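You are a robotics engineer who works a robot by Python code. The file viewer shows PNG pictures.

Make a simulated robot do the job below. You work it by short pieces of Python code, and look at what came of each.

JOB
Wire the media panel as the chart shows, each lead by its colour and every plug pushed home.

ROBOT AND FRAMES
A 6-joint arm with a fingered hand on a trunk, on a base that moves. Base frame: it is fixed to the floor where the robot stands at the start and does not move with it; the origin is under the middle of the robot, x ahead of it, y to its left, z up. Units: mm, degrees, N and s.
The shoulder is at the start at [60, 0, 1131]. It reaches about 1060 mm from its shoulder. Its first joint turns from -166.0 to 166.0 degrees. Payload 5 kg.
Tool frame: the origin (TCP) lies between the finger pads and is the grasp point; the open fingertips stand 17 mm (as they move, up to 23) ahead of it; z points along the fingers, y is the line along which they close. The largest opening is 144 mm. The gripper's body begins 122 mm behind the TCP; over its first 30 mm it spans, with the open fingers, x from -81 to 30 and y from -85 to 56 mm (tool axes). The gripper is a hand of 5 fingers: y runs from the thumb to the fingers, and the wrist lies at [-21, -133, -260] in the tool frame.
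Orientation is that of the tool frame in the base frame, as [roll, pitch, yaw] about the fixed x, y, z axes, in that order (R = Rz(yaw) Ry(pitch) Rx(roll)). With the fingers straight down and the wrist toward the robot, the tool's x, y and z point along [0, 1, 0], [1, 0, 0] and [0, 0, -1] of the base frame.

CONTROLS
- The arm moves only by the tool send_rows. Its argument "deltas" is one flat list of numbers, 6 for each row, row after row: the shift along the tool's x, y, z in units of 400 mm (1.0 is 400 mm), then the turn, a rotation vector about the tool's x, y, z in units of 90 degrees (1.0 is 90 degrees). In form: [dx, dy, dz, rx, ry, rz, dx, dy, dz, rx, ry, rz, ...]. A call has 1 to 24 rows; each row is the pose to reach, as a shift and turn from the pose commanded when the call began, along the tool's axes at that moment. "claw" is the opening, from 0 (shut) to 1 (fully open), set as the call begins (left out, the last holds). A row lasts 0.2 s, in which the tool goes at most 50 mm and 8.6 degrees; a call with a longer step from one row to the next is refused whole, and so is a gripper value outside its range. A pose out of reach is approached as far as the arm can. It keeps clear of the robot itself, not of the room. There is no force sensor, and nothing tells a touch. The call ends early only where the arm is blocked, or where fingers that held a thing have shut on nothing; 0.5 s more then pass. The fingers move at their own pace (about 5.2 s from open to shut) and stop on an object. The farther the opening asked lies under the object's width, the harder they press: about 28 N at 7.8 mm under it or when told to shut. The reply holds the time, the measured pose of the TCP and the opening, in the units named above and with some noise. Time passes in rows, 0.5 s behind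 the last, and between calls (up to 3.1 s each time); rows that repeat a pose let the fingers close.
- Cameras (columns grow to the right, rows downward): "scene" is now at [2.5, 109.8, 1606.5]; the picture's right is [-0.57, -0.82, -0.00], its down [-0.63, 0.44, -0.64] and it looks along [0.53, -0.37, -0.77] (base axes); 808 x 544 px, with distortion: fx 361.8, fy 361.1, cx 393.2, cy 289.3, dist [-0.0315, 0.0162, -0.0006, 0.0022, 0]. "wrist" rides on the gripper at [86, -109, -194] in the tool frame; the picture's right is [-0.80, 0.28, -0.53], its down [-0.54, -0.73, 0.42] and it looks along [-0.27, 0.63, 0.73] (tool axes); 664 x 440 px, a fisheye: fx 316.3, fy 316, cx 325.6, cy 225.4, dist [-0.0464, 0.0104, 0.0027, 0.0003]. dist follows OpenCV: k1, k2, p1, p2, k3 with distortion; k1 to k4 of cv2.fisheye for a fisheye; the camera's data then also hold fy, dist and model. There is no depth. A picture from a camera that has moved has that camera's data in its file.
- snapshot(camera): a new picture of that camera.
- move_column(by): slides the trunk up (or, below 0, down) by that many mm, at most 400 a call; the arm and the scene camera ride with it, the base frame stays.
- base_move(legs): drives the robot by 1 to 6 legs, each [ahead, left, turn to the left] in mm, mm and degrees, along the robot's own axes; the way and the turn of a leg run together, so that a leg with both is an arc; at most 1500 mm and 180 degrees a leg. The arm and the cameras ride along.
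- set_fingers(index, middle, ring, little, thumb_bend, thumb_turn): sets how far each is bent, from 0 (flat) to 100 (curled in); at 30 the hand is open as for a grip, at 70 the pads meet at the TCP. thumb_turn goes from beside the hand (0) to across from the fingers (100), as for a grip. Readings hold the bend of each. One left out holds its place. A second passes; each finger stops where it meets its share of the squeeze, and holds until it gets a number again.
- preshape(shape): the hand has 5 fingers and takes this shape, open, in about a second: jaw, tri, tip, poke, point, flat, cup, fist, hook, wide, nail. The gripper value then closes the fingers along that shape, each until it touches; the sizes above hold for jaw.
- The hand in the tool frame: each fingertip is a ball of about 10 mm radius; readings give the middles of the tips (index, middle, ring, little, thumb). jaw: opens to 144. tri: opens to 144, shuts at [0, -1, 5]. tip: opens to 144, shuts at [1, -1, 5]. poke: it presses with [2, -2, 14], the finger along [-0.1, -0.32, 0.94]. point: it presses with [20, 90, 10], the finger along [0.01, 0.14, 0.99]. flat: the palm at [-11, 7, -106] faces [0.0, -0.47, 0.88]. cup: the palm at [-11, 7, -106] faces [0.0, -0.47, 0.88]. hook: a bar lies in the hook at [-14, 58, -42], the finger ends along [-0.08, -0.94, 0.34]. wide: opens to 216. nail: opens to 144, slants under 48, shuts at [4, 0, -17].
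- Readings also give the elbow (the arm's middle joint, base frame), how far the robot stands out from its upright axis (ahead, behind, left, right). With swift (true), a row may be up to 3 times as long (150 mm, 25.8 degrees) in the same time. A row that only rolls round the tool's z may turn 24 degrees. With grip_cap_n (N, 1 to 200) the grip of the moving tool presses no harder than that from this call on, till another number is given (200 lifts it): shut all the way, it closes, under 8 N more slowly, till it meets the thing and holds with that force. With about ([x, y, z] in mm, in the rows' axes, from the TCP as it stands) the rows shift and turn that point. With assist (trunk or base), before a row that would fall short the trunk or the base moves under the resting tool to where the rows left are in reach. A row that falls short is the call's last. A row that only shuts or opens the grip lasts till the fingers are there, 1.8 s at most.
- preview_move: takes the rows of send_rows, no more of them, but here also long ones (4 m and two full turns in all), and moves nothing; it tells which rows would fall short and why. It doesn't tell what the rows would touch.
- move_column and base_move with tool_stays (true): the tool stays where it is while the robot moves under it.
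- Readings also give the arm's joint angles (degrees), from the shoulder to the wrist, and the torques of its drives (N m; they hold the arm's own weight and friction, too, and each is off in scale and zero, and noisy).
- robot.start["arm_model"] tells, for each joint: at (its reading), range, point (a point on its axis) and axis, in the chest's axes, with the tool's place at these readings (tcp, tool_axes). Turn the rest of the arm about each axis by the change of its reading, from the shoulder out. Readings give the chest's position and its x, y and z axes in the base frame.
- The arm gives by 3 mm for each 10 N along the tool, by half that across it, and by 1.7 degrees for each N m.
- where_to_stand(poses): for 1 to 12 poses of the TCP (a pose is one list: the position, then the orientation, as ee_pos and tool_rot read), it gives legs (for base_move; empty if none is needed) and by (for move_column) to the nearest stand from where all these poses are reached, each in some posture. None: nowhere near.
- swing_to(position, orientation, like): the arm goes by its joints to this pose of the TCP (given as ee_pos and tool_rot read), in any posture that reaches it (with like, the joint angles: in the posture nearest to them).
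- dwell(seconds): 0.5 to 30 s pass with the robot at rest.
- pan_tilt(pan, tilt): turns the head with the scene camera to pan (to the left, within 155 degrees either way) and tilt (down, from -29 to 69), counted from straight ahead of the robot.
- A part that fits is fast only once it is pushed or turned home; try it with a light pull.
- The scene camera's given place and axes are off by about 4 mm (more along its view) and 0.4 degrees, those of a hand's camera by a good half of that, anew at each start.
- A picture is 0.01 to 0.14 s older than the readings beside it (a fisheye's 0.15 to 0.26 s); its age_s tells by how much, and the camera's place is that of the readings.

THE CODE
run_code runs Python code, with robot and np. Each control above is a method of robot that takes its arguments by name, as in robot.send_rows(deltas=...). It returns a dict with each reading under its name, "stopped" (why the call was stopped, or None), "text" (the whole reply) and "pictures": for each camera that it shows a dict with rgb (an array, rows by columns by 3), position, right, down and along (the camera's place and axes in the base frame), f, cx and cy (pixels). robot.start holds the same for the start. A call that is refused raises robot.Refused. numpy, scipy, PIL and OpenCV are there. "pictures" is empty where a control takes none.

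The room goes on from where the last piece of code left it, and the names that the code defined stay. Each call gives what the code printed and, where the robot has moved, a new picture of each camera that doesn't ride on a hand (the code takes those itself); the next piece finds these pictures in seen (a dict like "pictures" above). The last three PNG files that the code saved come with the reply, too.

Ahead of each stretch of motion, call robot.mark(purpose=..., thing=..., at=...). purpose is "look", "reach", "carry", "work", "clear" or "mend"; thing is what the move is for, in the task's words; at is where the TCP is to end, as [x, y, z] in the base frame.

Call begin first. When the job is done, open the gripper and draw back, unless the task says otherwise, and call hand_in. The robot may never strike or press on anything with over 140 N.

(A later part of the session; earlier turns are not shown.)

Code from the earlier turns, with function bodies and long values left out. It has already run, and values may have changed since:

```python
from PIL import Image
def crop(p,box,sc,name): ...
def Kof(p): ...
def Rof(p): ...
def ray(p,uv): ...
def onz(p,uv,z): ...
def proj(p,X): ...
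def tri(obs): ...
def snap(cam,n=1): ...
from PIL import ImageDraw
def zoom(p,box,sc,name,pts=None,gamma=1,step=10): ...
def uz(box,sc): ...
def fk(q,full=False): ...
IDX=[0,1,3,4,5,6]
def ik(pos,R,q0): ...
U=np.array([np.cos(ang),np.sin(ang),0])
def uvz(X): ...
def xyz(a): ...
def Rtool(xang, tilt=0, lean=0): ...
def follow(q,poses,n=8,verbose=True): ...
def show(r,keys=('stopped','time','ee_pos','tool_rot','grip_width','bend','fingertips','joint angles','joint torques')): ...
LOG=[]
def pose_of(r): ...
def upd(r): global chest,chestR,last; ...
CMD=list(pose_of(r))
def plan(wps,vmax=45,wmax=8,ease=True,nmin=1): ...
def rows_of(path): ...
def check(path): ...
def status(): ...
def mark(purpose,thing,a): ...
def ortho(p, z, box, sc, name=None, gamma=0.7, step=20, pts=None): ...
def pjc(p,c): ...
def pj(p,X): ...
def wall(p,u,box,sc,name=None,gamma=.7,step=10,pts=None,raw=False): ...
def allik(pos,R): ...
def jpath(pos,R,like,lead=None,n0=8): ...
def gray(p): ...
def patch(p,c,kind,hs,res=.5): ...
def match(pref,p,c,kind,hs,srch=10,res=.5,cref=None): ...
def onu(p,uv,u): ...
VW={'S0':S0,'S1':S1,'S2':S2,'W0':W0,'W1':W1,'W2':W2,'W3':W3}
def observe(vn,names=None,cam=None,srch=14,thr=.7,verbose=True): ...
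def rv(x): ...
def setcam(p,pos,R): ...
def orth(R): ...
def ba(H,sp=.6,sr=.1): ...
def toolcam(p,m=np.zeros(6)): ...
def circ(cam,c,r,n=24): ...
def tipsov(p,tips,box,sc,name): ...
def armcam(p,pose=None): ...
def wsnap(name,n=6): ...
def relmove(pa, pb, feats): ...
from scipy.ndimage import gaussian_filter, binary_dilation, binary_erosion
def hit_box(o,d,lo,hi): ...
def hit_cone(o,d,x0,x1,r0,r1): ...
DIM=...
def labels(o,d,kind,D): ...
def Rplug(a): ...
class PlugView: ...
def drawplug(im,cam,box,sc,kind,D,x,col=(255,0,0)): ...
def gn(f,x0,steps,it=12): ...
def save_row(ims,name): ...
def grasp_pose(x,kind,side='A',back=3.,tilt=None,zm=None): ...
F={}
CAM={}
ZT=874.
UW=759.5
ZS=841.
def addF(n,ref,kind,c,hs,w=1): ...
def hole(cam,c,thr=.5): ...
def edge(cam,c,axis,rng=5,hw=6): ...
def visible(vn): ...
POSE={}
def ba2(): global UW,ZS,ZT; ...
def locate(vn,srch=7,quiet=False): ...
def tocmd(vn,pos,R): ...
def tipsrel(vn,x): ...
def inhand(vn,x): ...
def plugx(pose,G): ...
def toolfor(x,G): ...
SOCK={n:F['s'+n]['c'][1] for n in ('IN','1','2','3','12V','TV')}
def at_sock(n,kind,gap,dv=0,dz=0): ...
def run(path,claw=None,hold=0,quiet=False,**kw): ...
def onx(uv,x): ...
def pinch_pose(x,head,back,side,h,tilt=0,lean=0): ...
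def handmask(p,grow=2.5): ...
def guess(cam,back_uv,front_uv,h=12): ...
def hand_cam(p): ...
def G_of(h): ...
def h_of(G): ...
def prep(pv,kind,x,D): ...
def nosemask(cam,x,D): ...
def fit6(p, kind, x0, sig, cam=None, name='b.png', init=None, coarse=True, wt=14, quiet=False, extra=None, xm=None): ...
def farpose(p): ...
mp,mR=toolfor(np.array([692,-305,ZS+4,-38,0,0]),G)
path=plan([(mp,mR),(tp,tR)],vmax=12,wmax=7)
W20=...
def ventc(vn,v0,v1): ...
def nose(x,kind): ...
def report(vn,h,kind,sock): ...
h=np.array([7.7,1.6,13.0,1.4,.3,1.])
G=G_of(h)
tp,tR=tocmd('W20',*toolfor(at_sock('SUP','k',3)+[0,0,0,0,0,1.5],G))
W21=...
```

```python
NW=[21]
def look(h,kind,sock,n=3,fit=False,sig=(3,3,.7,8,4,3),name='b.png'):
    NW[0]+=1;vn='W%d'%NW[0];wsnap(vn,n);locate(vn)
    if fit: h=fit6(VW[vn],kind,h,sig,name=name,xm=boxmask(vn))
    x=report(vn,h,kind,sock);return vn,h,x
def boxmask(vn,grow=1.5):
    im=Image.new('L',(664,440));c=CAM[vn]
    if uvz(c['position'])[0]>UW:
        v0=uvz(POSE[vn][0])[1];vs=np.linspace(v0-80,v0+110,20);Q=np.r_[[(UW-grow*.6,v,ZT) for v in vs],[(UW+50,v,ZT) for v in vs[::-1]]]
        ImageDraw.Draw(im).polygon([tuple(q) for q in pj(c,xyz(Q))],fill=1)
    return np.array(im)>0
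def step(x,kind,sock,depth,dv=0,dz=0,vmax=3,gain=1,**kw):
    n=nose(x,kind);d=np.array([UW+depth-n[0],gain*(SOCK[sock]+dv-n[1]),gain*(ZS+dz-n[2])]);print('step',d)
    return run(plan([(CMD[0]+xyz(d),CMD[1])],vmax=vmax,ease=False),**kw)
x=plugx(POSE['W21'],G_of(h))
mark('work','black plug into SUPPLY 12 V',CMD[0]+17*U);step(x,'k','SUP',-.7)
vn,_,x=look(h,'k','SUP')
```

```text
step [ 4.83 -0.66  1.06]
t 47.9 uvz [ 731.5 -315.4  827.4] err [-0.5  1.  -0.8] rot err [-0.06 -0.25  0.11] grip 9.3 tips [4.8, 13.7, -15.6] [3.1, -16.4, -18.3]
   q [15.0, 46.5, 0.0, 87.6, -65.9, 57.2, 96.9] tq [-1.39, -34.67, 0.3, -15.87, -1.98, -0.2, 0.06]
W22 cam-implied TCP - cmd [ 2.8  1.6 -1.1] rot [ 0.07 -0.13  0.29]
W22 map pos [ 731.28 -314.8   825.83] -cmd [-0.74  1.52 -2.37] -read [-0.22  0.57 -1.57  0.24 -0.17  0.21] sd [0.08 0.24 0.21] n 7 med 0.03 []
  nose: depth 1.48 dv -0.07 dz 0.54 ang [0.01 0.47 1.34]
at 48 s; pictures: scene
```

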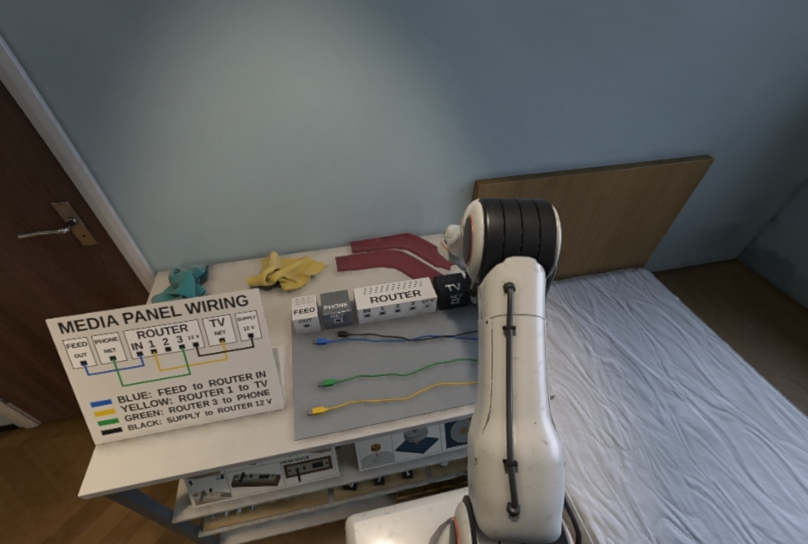

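```python
def cmp(vns,h,kind,name='a.png',box=(290,250,360,315),sc=10,gamma=.45):
    ims=[]
    for v in vns:
        p=VW[v];a=(255*(p['rgb']/255.)**gamma).astype(np.uint8);im=Image.fromarray(a).crop(box);im=im.resize((im.width*sc,im.height*sc),Image.BICUBIC)
        drawplug(im,hand_cam(p),np.array(box),sc,kind,DIM[kind],h);ims.append(np.array(im))
    save_row(ims,name)
cmp(['W20',vn],h,'k')
h2=fit6(VW[vn],'k',h,(3,2,.5,5,3,2),xm=boxmask(vn));report(vn,h2,'k','SUP')
```

```text
fit [ 7.61  1.46 12.91  0.96  1.92  1.37] sd [0.39 0.36 0.48 2.14 2.58 1.86] rms 3.17
  nose: depth 1.37 dv -0.38 dz 1.07 ang [-0.45  2.08  1.72]
at 48 s; pictures: a.png, b.png
```

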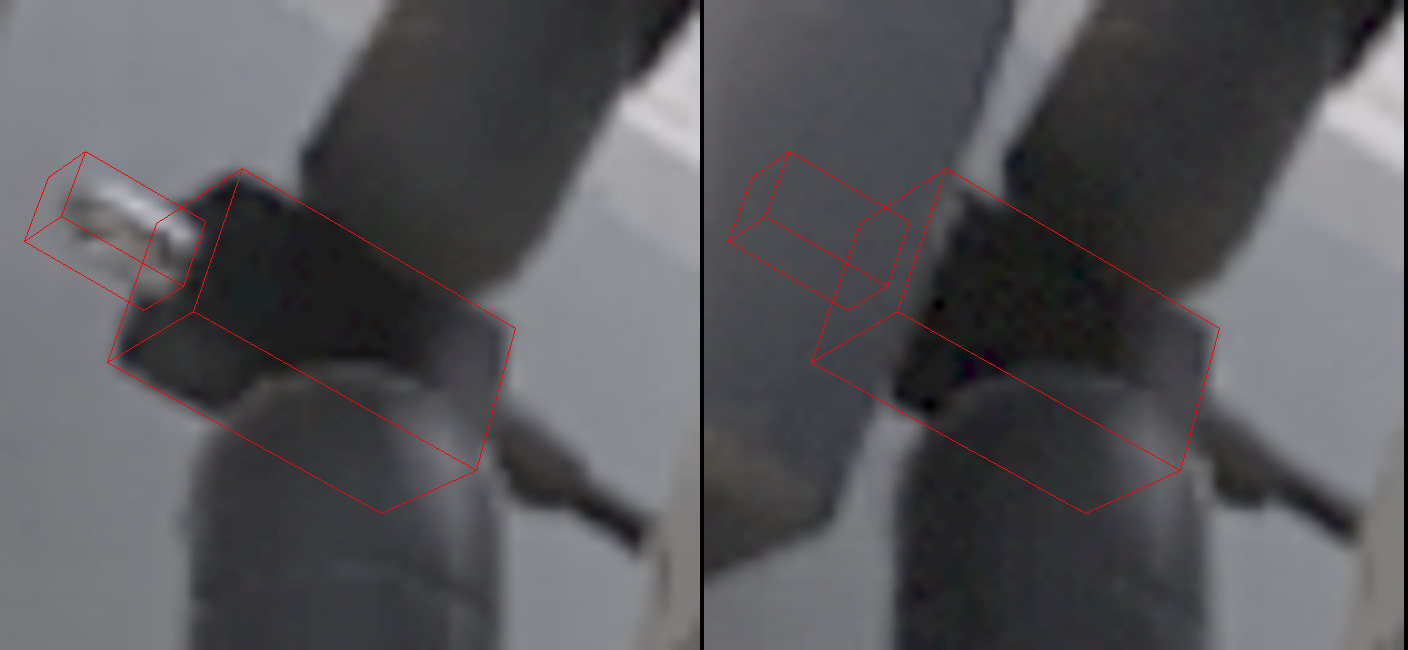

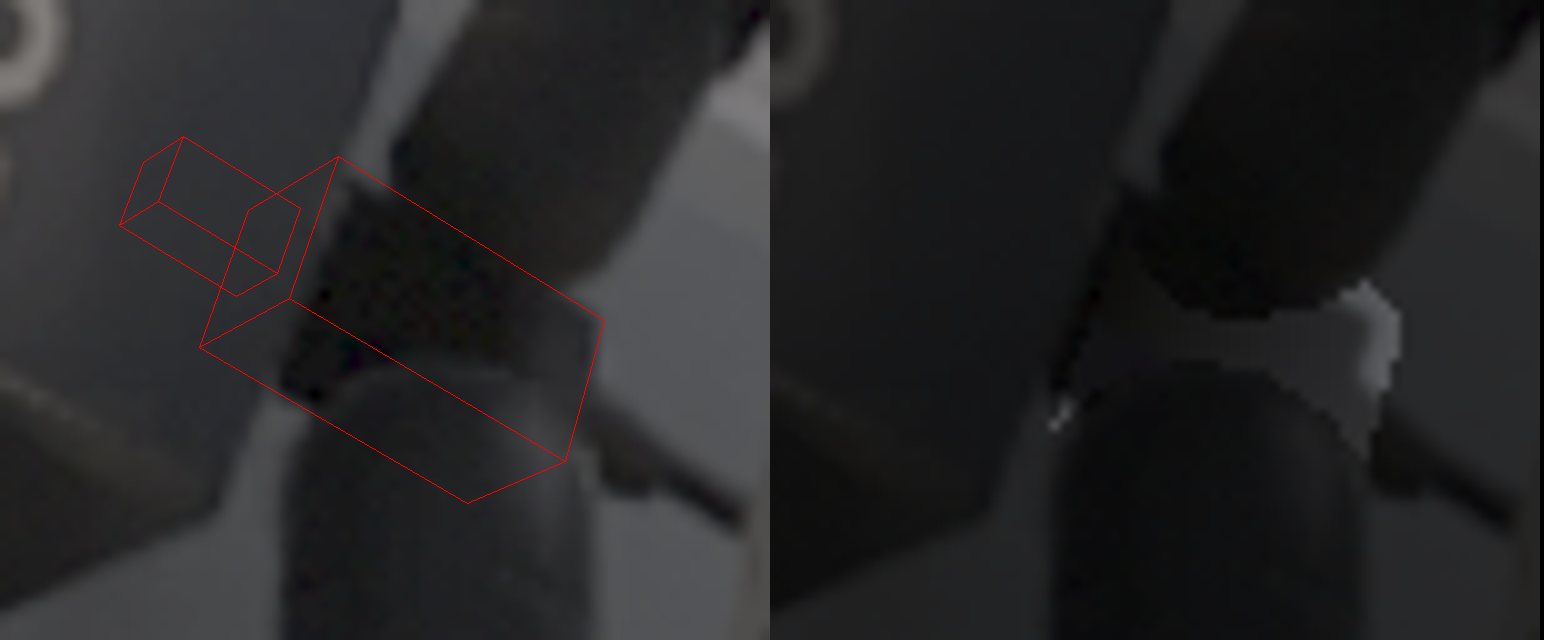

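```python
step(x,'k','SUP',7,gain=.5,vmax=2.5)
vn,_,x=look(h,'k','SUP');cmp(['W20',vn],h,'k')
```

```text
step [ 5.52  0.03 -0.27]
t 48.8 uvz [ 735.1 -314.8  826.8] err [-2.4  1.5 -1.1] rot err [ 0.04 -0.25  0.01] grip 8.9 tips [4.8, 13.7, -15.6] [2.1, -15.7, -18.6]
   q [14.8, 47.1, 0.0, 86.7, -65.7, 57.6, 96.6] tq [-3.53, -35.53, 0.04, -18.82, -1.88, -1.54, 0.2]
W23 cam-implied TCP - cmd [-0.7  0.5 -1.9] rot [ 0.13 -0.17  0.12]
W23 map pos [ 735.05 -314.76  826.01] -cmd [-2.5   1.54 -1.92] -read [-0.06  0.   -0.79  0.25 -0.2   0.18] sd [0.08 0.23 0.21] n 8 med 0.04 ['sB']
  nose: depth 5.24 dv -0.11 dz 0.74 ang [-0.12  0.51  1.45]
at 49 s; pictures: scene, a.png
```

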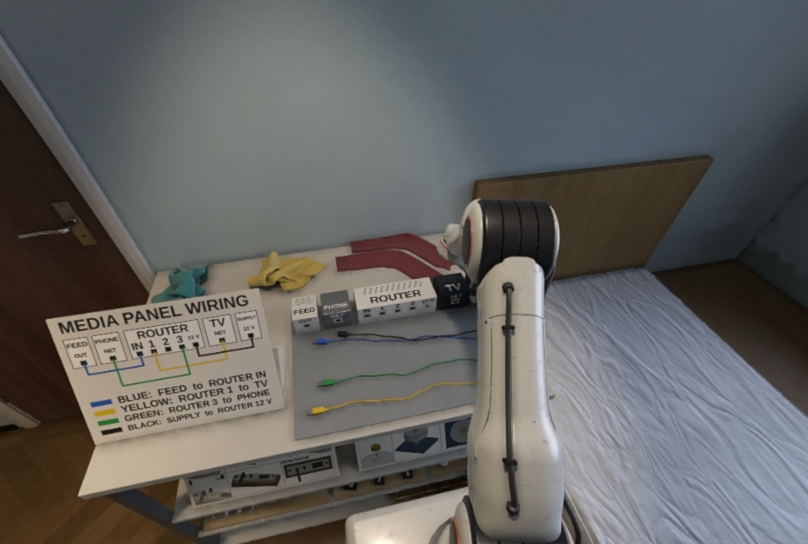

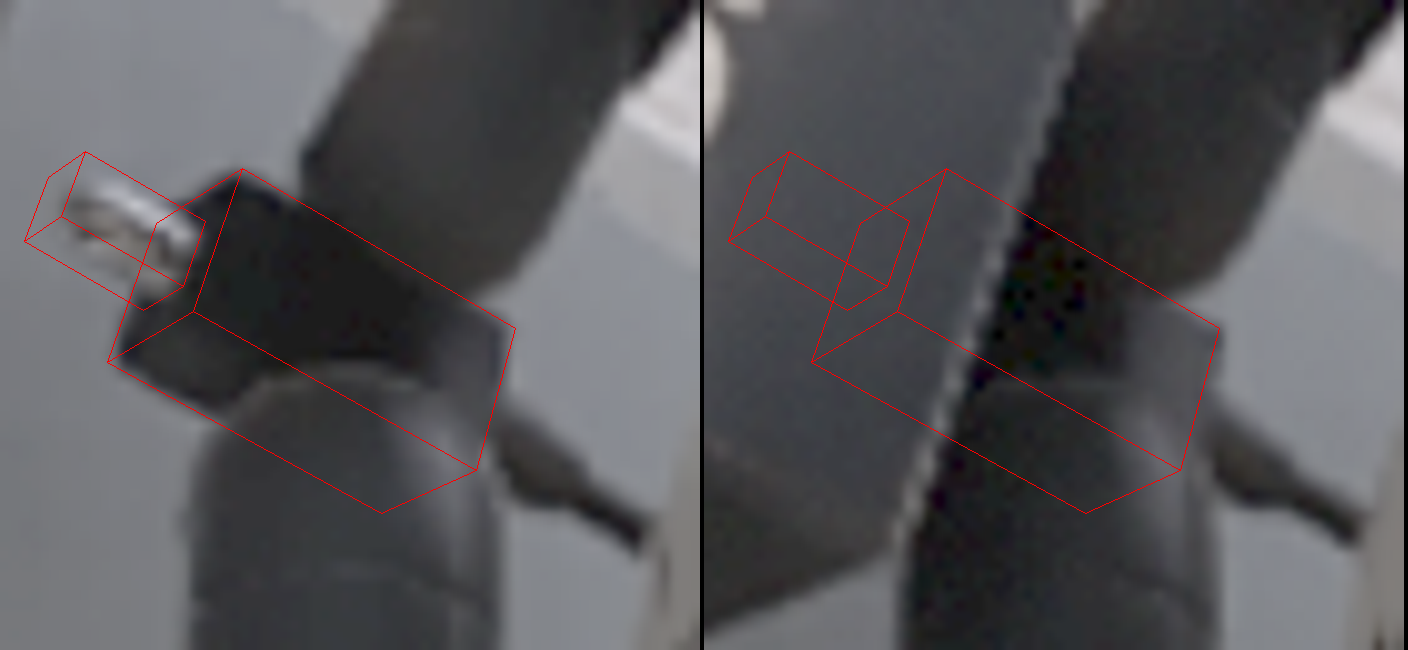

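```python
def force(t0,r=None):
    r=r or last;q=np.array(r['joint angles']);p0,_=fk(q);J=[]
    for i in IDX:
        q2=q.copy();q2[i]+=.1;J.append(uvz(fk(q2)[0]-p0)/np.radians(.1)/1000)
    dt=(np.array(r['joint torques'])-np.array(t0))[IDX];w_=1/np.array([.5,1,.6,.25,.25,.15])
    return np.linalg.lstsq(np.array(J)*w_[:,None],dt*w_,rcond=None)[0]
T0=LOG[-3][2]['joint torques'];print(force(T0,LOG[-2][2]),force(T0))
r=run(plan([(CMD[0]+7*U,CMD[1])],vmax=2.4,ease=False));print('F',force(T0))
vn,_,x=look(h,'k','SUP');cmp(['W20',vn],h,'k')
```

```text
[ 2.8  -0.88 -0.73] [ 8.61  0.09 -1.44]
t 49.7 uvz [ 743.2 -313.4  826.6] err [-1.3  2.9 -1.3] rot err [ 0.04 -0.25  0.01] grip 9.5 tips [4.8, 13.7, -15.6] [4.2, -16.4, -18.5]
   q [14.7, 47.9, 0.0, 84.9, -65.3, 58.4, 95.5] tq [-1.35, -36.35, 0.02, -16.34, -2.21, -0.55, 0.15]
F [ 3.88 -1.36  0.25]
W24 cam-implied TCP - cmd [ 1.6  2.2 -1.9] rot [ 0.03 -0.14  0.16]
W24 map pos [ 742.65 -314.39  827.22] -cmd [-1.89  1.91 -0.71] -read [-0.56 -0.97  0.62  0.29 -0.3   0.14] sd [0.1  0.25 0.24] n 8 med 0.09 ['sB']
  nose: depth 12.82 dv 0.23 dz 2.01 ang [-0.16  0.61  1.49]
at 50 s; pictures: scene, a.png
```

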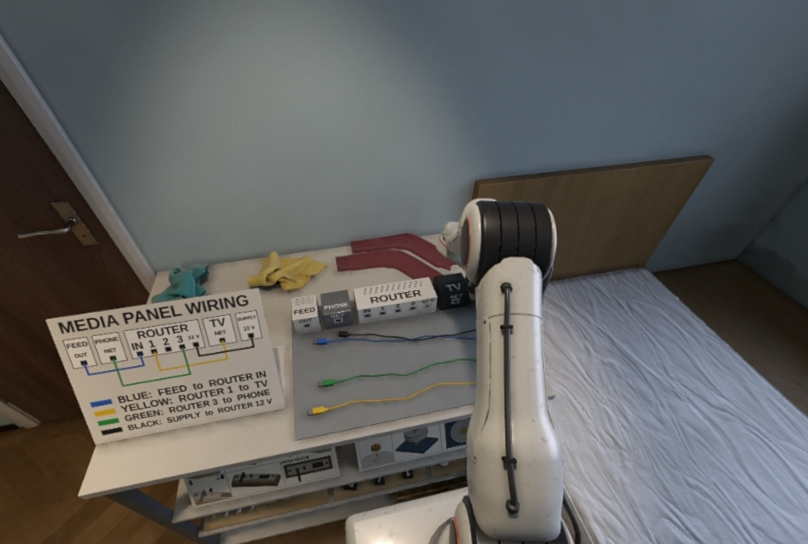

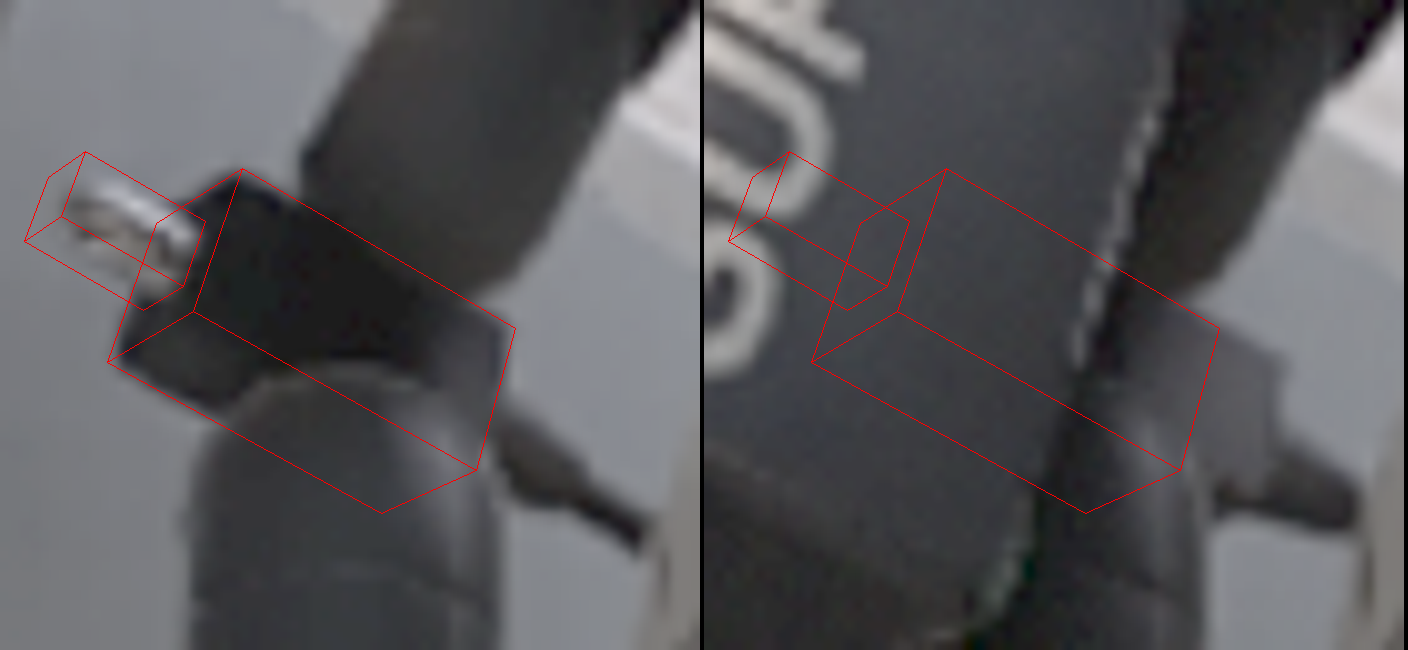

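```python
vn,_,x=look(h,'k','SUP',n=12)
zoom(VW[vn],(310,260,370,315),18,'a.png',gamma=.5,step=5)
zoom(W20,(290,255,370,315),15,'c.png',gamma=.5,step=5)
h2=fit6(VW[vn],'k',h+[-5.5,0,0,0,0,0],(3,1,3,10,15,5),xm=boxmask(vn));report(vn,h2,'k','SUP')
```

```text
W25 cam-implied TCP - cmd [ 1.6  2.2 -1.9] rot [ 0.03 -0.14  0.16]
W25 map pos [ 742.65 -314.37  827.23] -cmd [-1.89  1.92 -0.7 ] -read [-0.56 -0.96  0.63  0.31 -0.3   0.14] sd [0.1  0.25 0.24] n 8 med 0.09 ['sB']
  nose: depth 12.82 dv 0.24 dz 2.01 ang [-0.17  0.61  1.51]
fit [ 1.27  1.13 12.74  1.42 -4.37  5.89] sd [0.62 0.74 1.14 2.46 4.31 2.69] rms 2.92
  nose: depth 6.32 dv -0.03 dz -0.08 ang [-0.1  -4.06  6.4 ]
at 50 s; pictures: a.png, c.png, b.png
```

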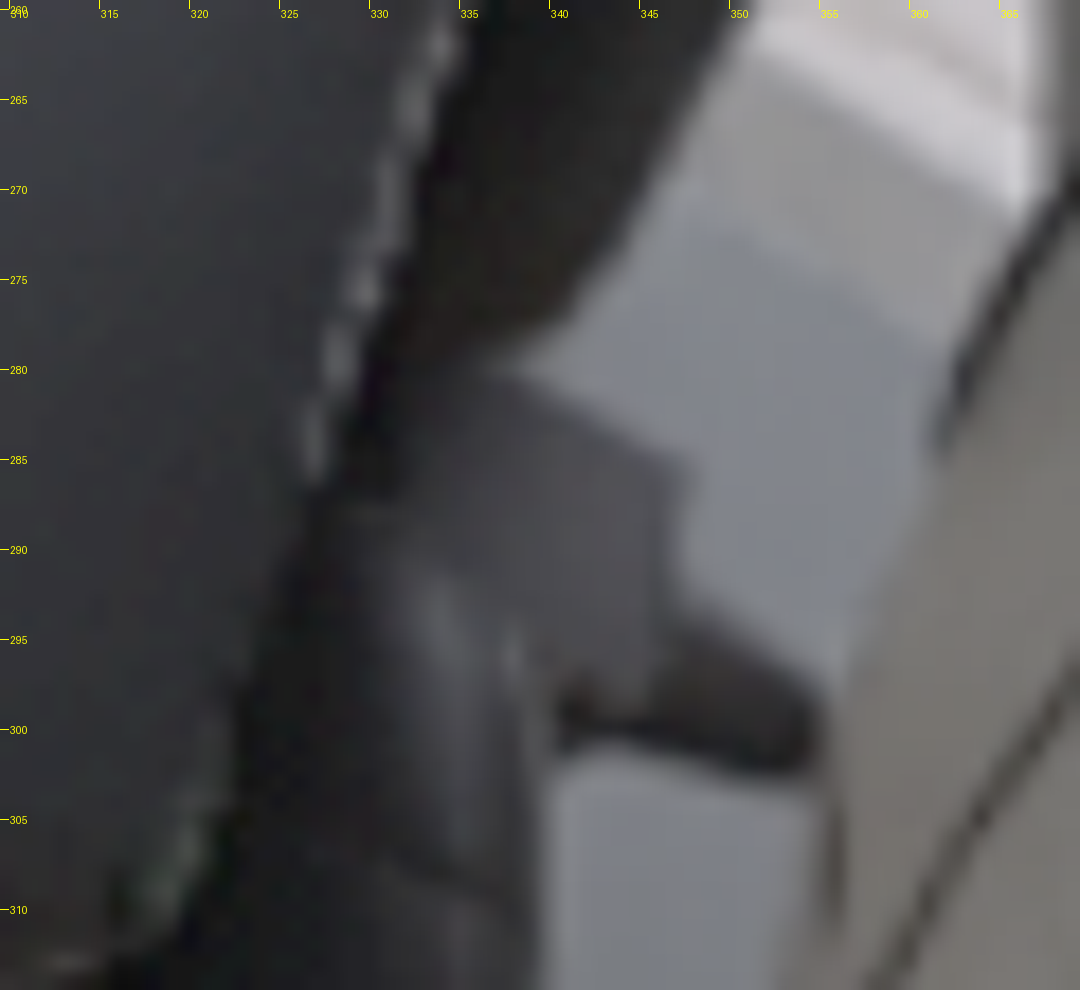

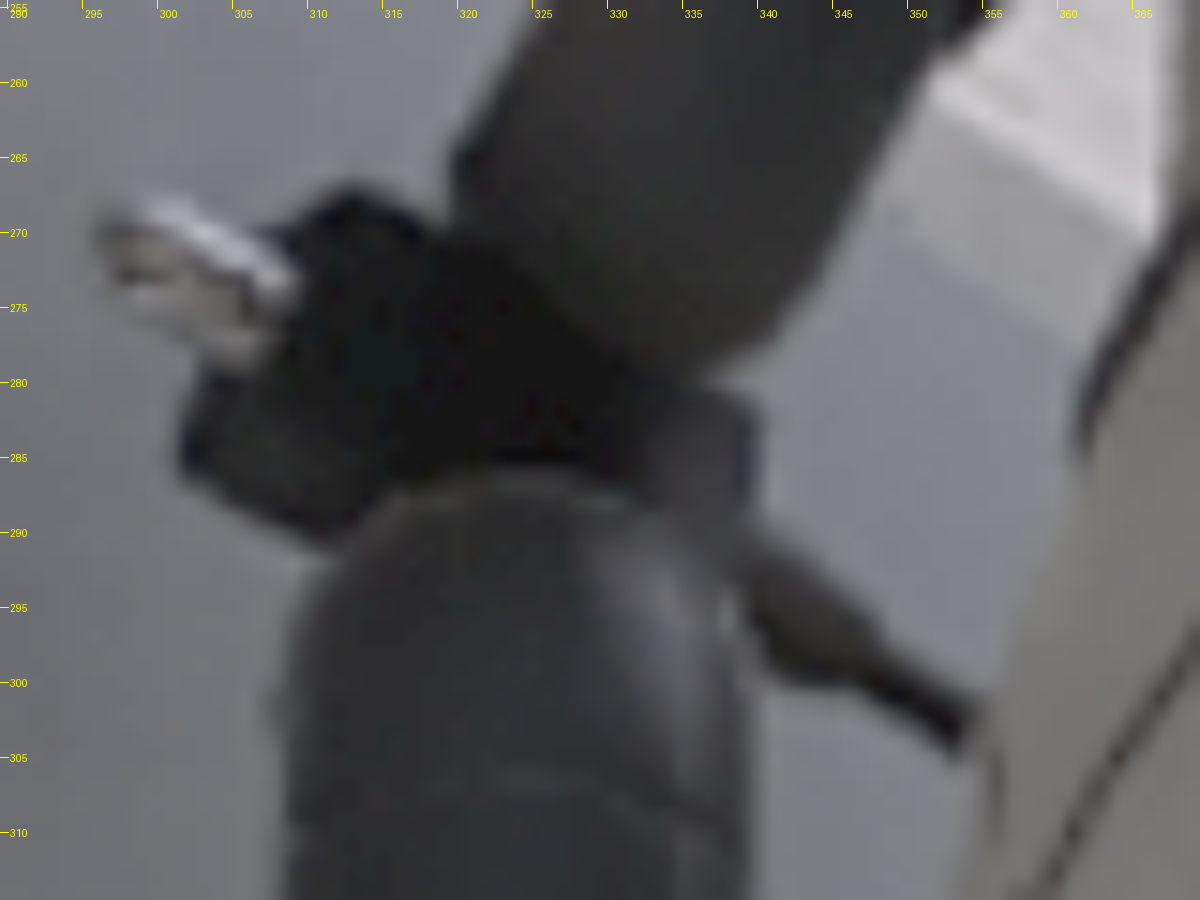

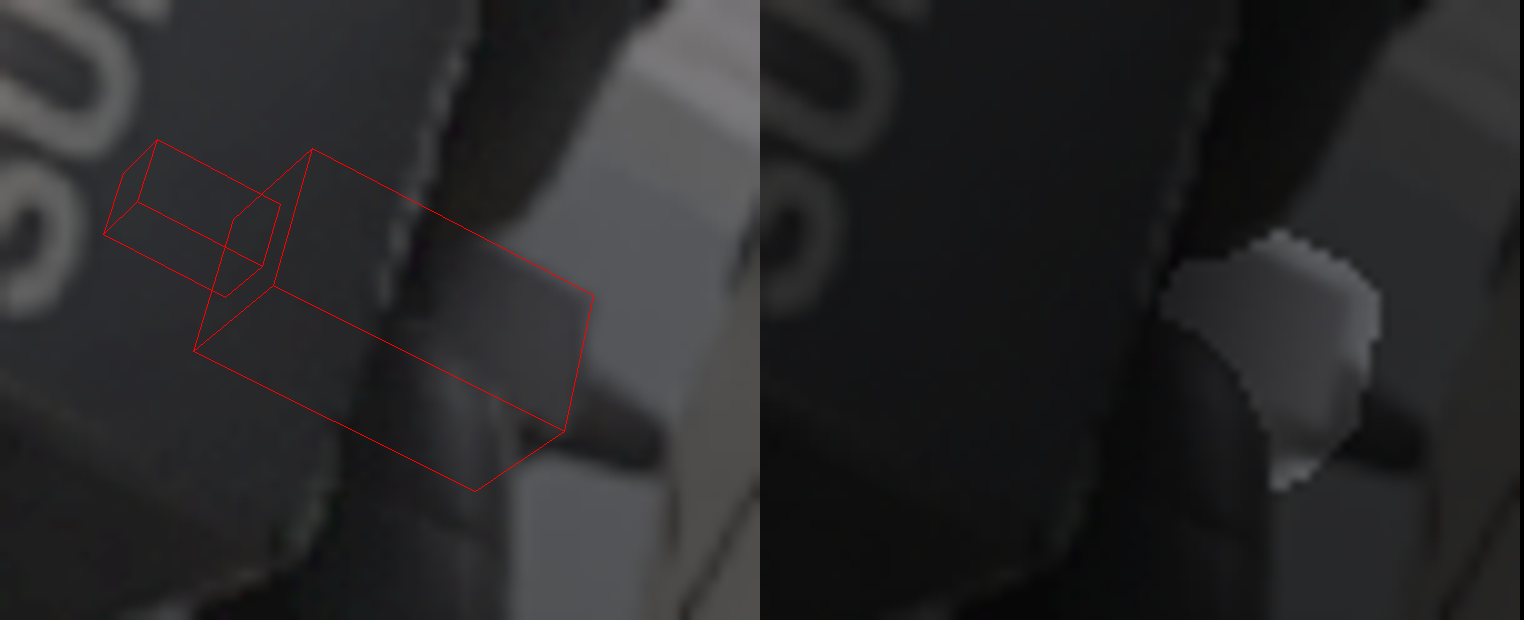

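```python
PC=np.array([4.2,-1.5,-17.])
def pose_at(c,R): return xyz(c)-R@PC,R
tp,tR=tocmd(vn,*pose_at((UW-4-24-7.5,SOCK['SUP'],ZS+1.5),Rtool(0,18)))
mark('work','black plug into SUPPLY 12 V',tp)
r=run([(CMD[0],CMD[1])]+plan([(tp,tR)],vmax=6,wmax=4),claw=19/144)
NW[0]+=1;vn='W%d'%NW[0];wsnap(vn,10);locate(vn)
x=fit6(VW[vn],'k',at_sock('SUP','k',-6.3),(3,.5,.5,5,5,5),cam=CAM[vn])
print('gap',UW-x[0]-12);tipsrel(vn,x)
zoom(VW[vn],(260,225,370,325),11,'a.png',gamma=.45,step=5)
ortho(CAM[vn],ZS,(700,780,-350,-200),8,'c.png',gamma=.45,step=10)
```

```text
t 52.4 uvz [ 727.  -315.4  822.4] err [-0.2  1.4 -0.8] rot err [ 0.11 -0.04 -0.11] grip 19.4 tips [4.2, 20.3, -15.2] [2.7, -21.5, -18.5]
   q [17.3, 39.7, 0.0, 105.3, -87.8, 36.3, 138.6] tq [-1.38, -30.8, 0.31, -14.23, -1.25, 1.14, -0.17]
W26 cam-implied TCP - cmd [ 1.7  1.3 -1.6] rot [0.11 0.05 0.01]
W26 map pos [ 727.54 -315.64  822.42] -cmd [ 0.38  1.18 -0.82] -read [ 0.58 -0.27  0.02  0.04 -0.15  0.23] sd [0.09 0.09 0.17] n 12 med 0.05 ['rB']
fit [ 744.3  -313.56  838.71    2.26    1.15   -1.  ] sd [0.11 0.13 0.21 0.42 0.43 0.81] rms 2.3
gap 3.1955922414288125
tips in plug frame [[-18.3, -21.6, -0.5], [-18.9, 20.2, 2.8]]
at 52 s; pictures: scene, b.png, a.png, c.png
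```

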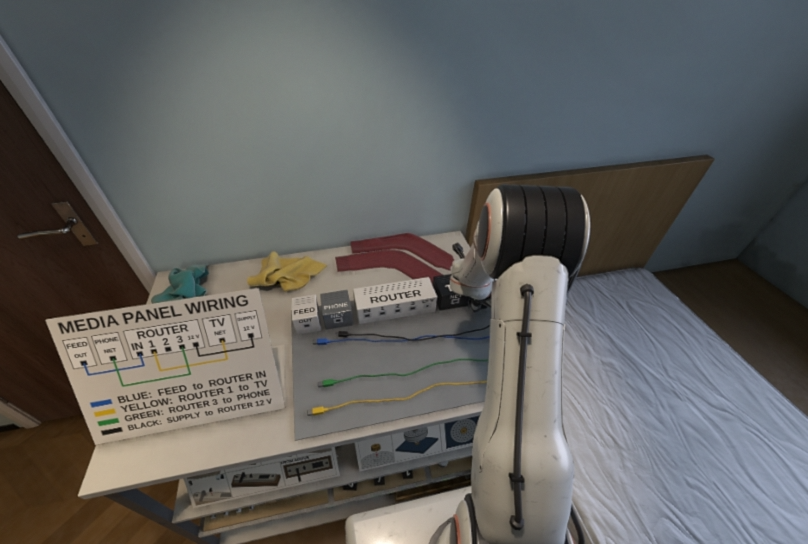

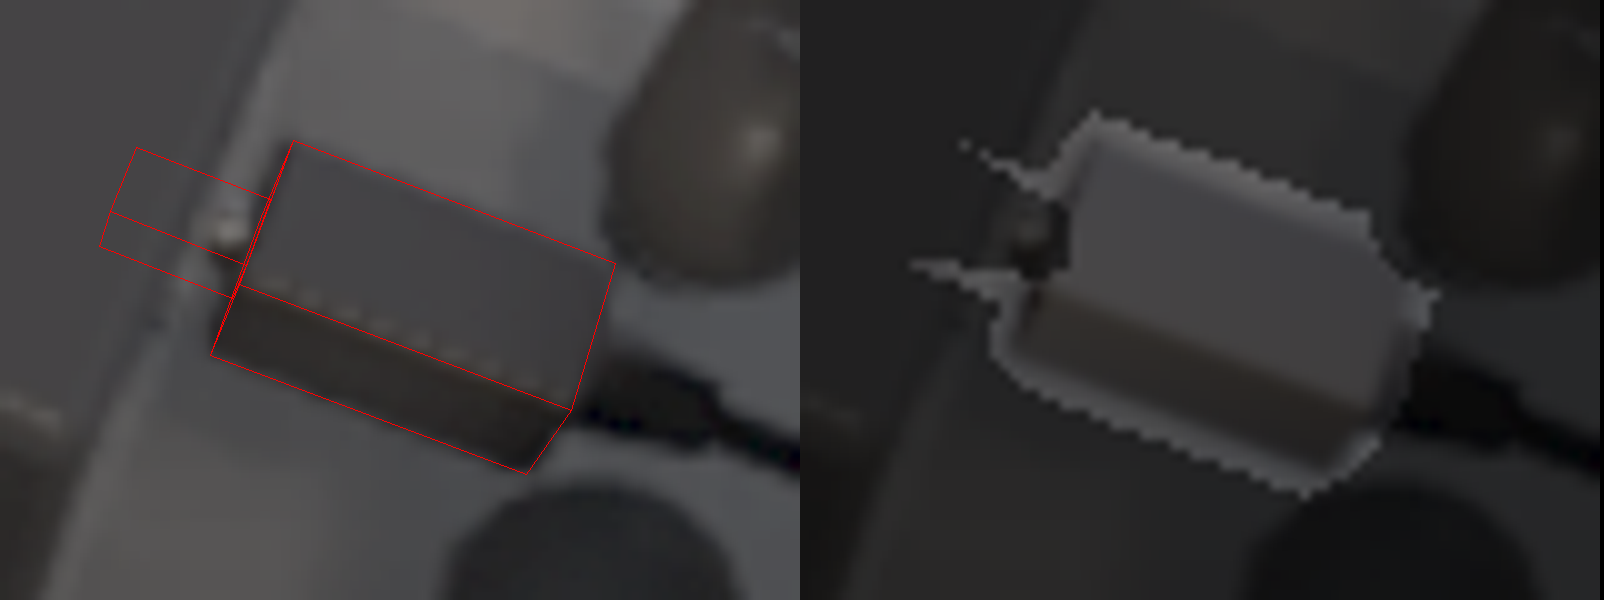

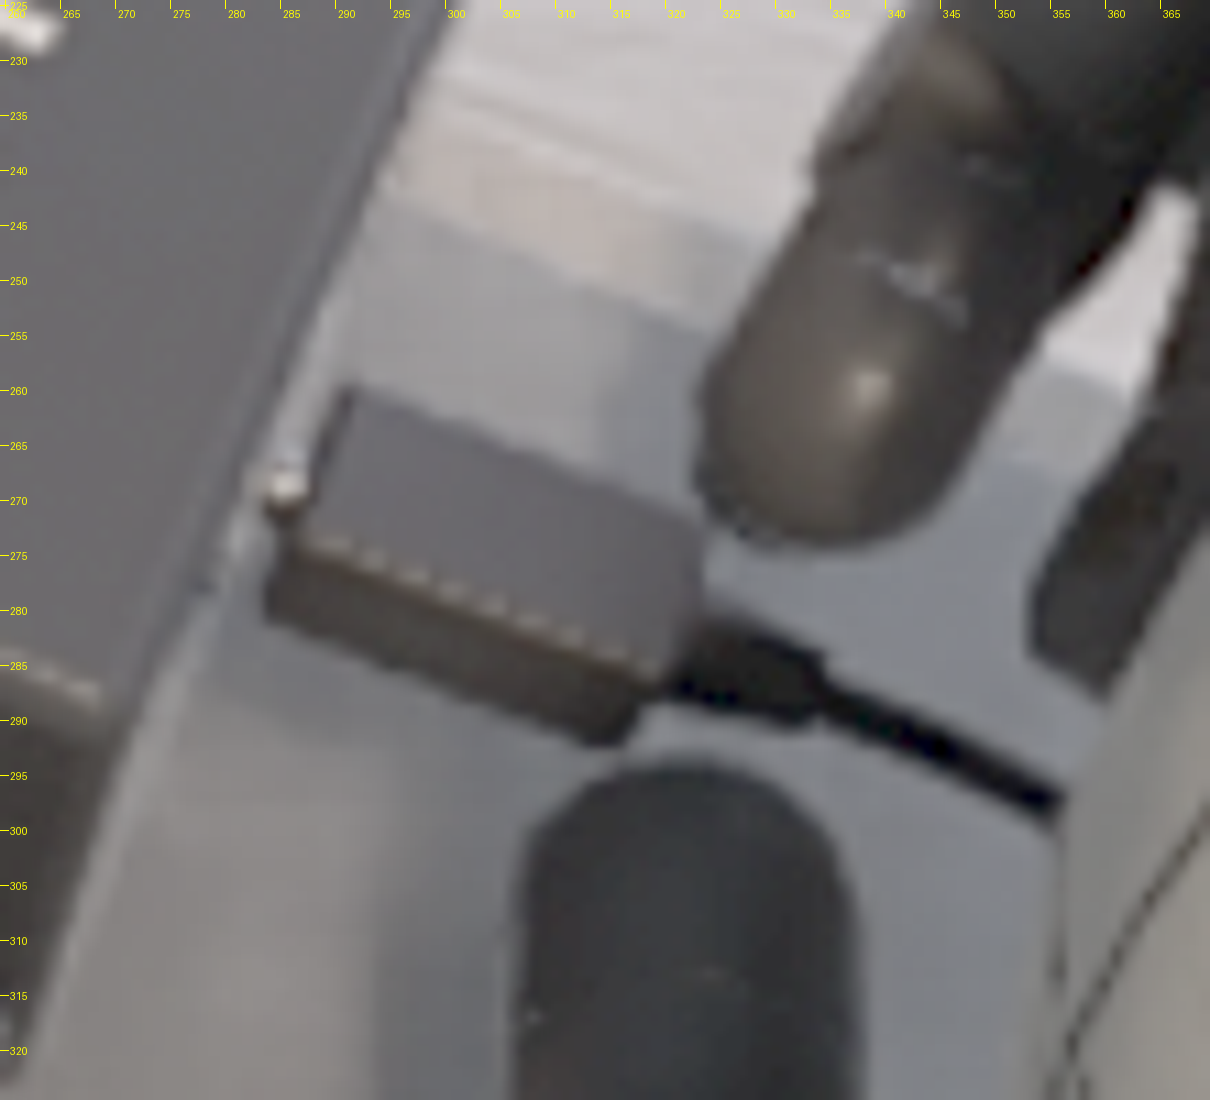

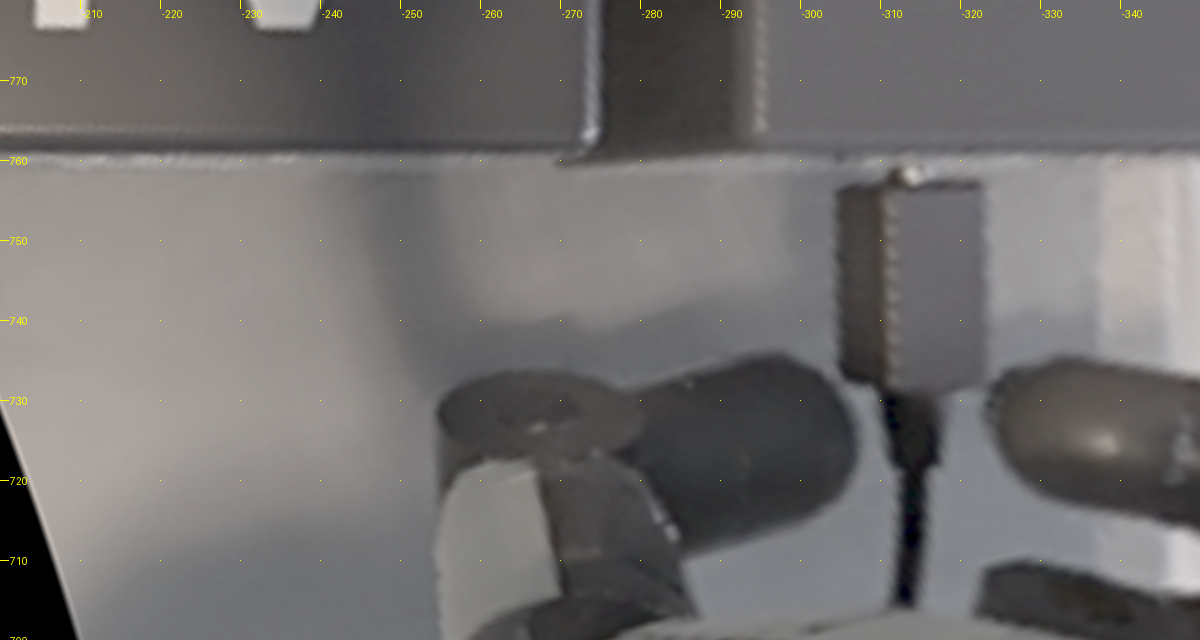

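```python
DIM['k'].update(br=3.6,bl=10.5,nl=9.5)
def seat(kind,sock,x0,n=6,sig=(3,.5,.5,5,5,5),name='b.png'):
    NW[0]+=1;vn='W%d'%NW[0];wsnap(vn,n);locate(vn)
    x=fit6(VW[vn],kind,x0,sig,cam=CAM[vn],xm=boxmask(vn),name=name);print('  GAP %.2f'%(UW-x[0]-DIM[kind]['L']/2));tipsrel(vn,x);return vn,x
T0=last['joint torques']
p1=CMD[0]-1.0*U+[0,0,-.5]
r=run([(p1,CMD[1])],claw=5/144,grip_cap_n=20,hold=3);print('F',force(T0))
r=run(plan([(CMD[0]+7*U,CMD[1])],vmax=2.4,ease=False));print('F',force(T0))
vn,x=seat('k','SUP',x+[2,0,0,0,0,0]);ortho(CAM[vn],ZS,(700,780,-350,-250),8,'c.png',gamma=.45,step=10)
```

```text
t 53.7 uvz [ 726.2 -315.   822.4] err [ 0.   1.8 -0.3] rot err [ 0.11 -0.04 -0.11] grip 7.1 tips [5.3, 10.9, -17.8] [3.4, -15.1, -19.3]
   q [17.2, 39.5, 0.0, 105.6, -88.0, 36.3, 138.8] tq [-0.98, -31.29, 0.19, -13.82, -1.33, 0.89, -0.12]
F [ 0.39 -0.36 -0.64]
t 54.8 uvz [ 729.8 -317.2  821.1] err [-3.3 -0.4 -1.6] rot err [ 0.01 -0.14 -0.34] grip 4.8 tips [4.9, 11.4, -15.7] [0.8, -14.9, -17.9]
   q [17.2, 40.2, 0.0, 104.5, -87.3, 36.5, 138.1] tq [-3.95, -33.81, 0.22, -18.85, -1.98, -0.63, 0.17]
F [ 9.64  0.   -0.61]
W27 cam-implied TCP - cmd [-1.4  0.6 -0.2] rot [ 0.04  0.01 -0.1 ]
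W27 map pos [ 729.67 -317.44  821.33] -cmd [-3.48 -0.62 -1.41] -read [-0.16 -0.21  0.23  0.08 -0.12  0.16] sd [0.1  0.08 0.17] n 11 med 0.04 []
fit [ 745.63 -313.46  838.95    1.49    1.06   -3.84] sd [0.09 0.2  0.35 0.39 0.34 0.9 ] rms 2.26
  GAP 1.87
tips in plug frame [[-16.6, -14.8, -1.8], [-20.2, 11.5, 0.8]]
at 55 s; pictures: scene, b.png, c.png
```

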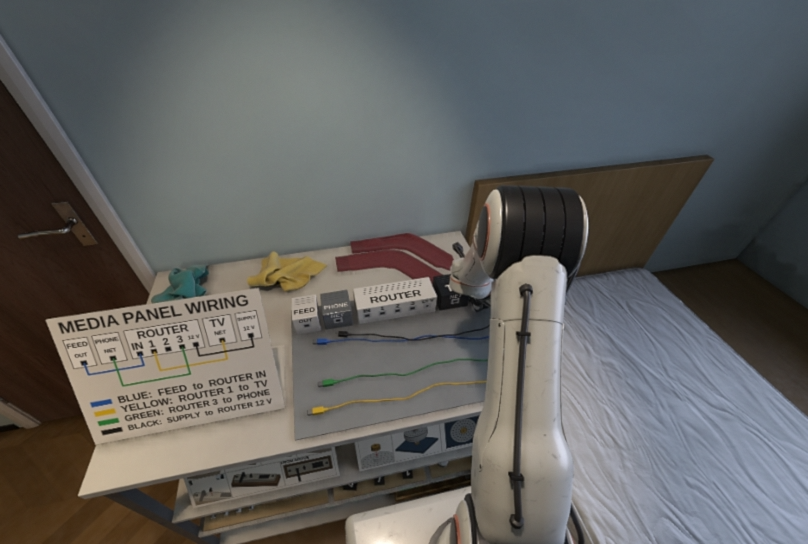

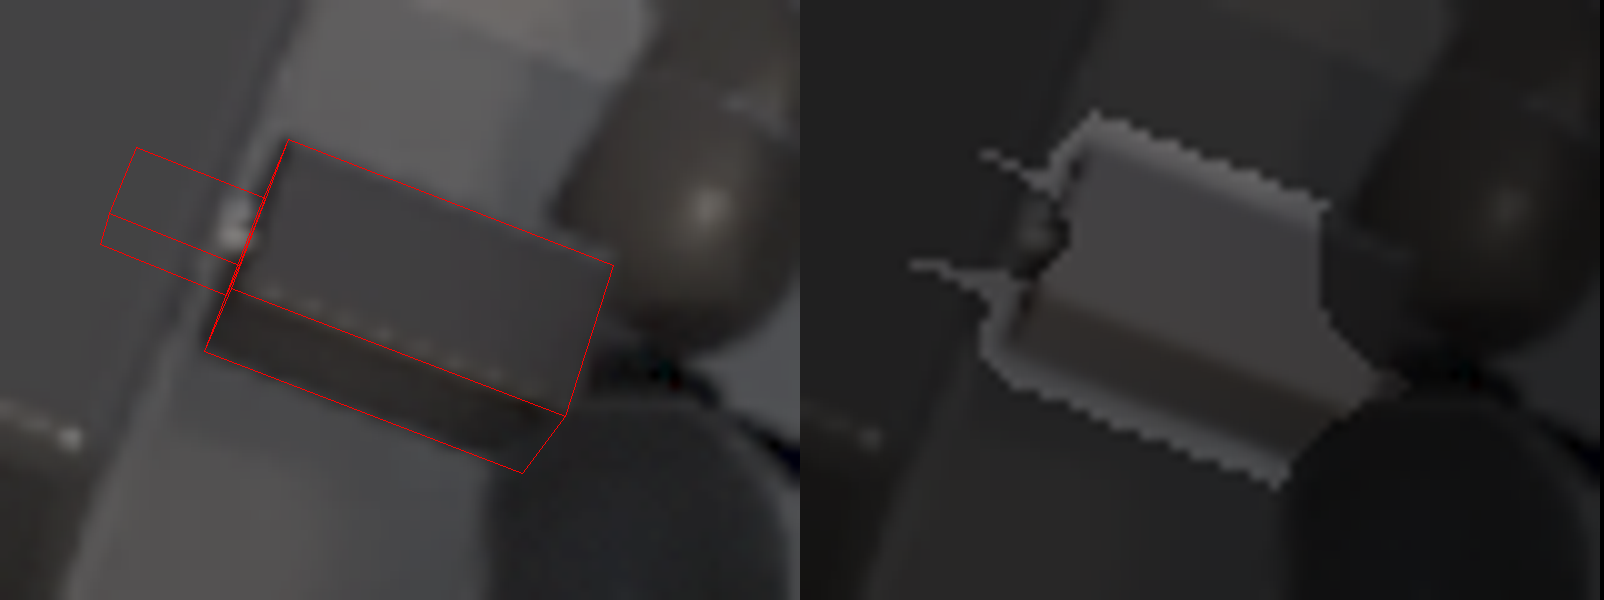

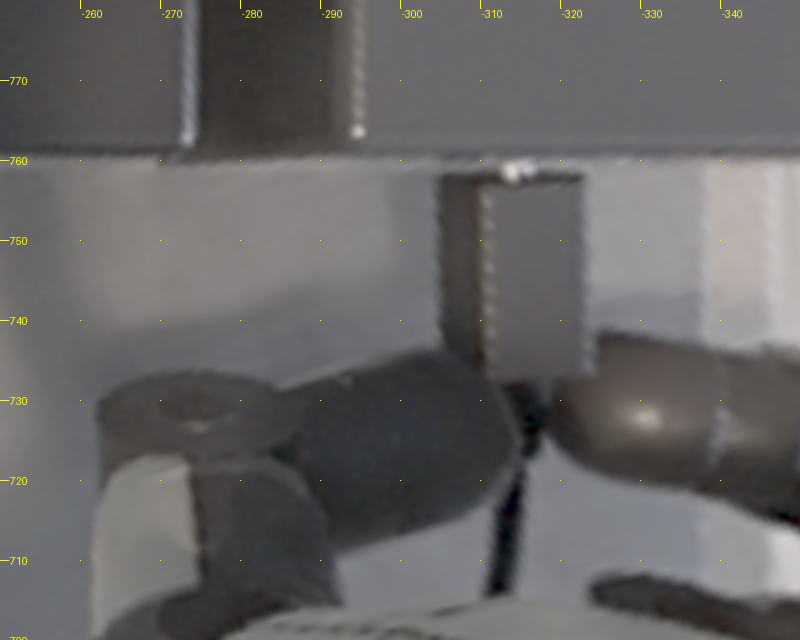

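```python
r=run(plan([(CMD[0]+5*U,CMD[1])],vmax=2.5,ease=False));print('F',force(T0))
vn,x=seat('k','SUP',x+[1,0,0,0,0,0]);ortho(CAM[vn],ZS,(700,780,-350,-250),8,'c.png',gamma=.45,step=10)
```

```text
t 55.7 uvz [ 734.6 -316.3  822.6] err [-3.6  0.5 -0.1] rot err [ 0.01 -0.14 -0.24] grip 6.5 tips [4.9, 11.4, -15.7] [-1.0, -17.1, -18.2]
   q [17.1, 40.5, 0.0, 103.8, -86.9, 36.6, 137.4] tq [-2.69, -34.09, 0.13, -20.03, -2.17, -0.32, 0.3]
F [11.18 -2.94 -1.01]
W28 cam-implied TCP - cmd [-2.8  0.2 -0.6] rot [ 0.   -0.06  0.05]
W28 map pos [ 733.74 -316.77  821.51] -cmd [-4.41  0.05 -1.23] -read [-0.85 -0.46 -1.09  0.16 -0.12  0.27] sd [0.1  0.09 0.16] n 12 med 0.06 []
fit [ 746.06 -312.48  838.48   -0.63    1.19   -4.49] sd [0.13 0.22 0.37 0.41 0.41 1.03] rms 2.97
  GAP 1.44
tips in plug frame [[-12.3, -15.7, -1.5], [-18.9, 12.6, 1.4]]
at 56 s; pictures: scene, b.png, c.png
```

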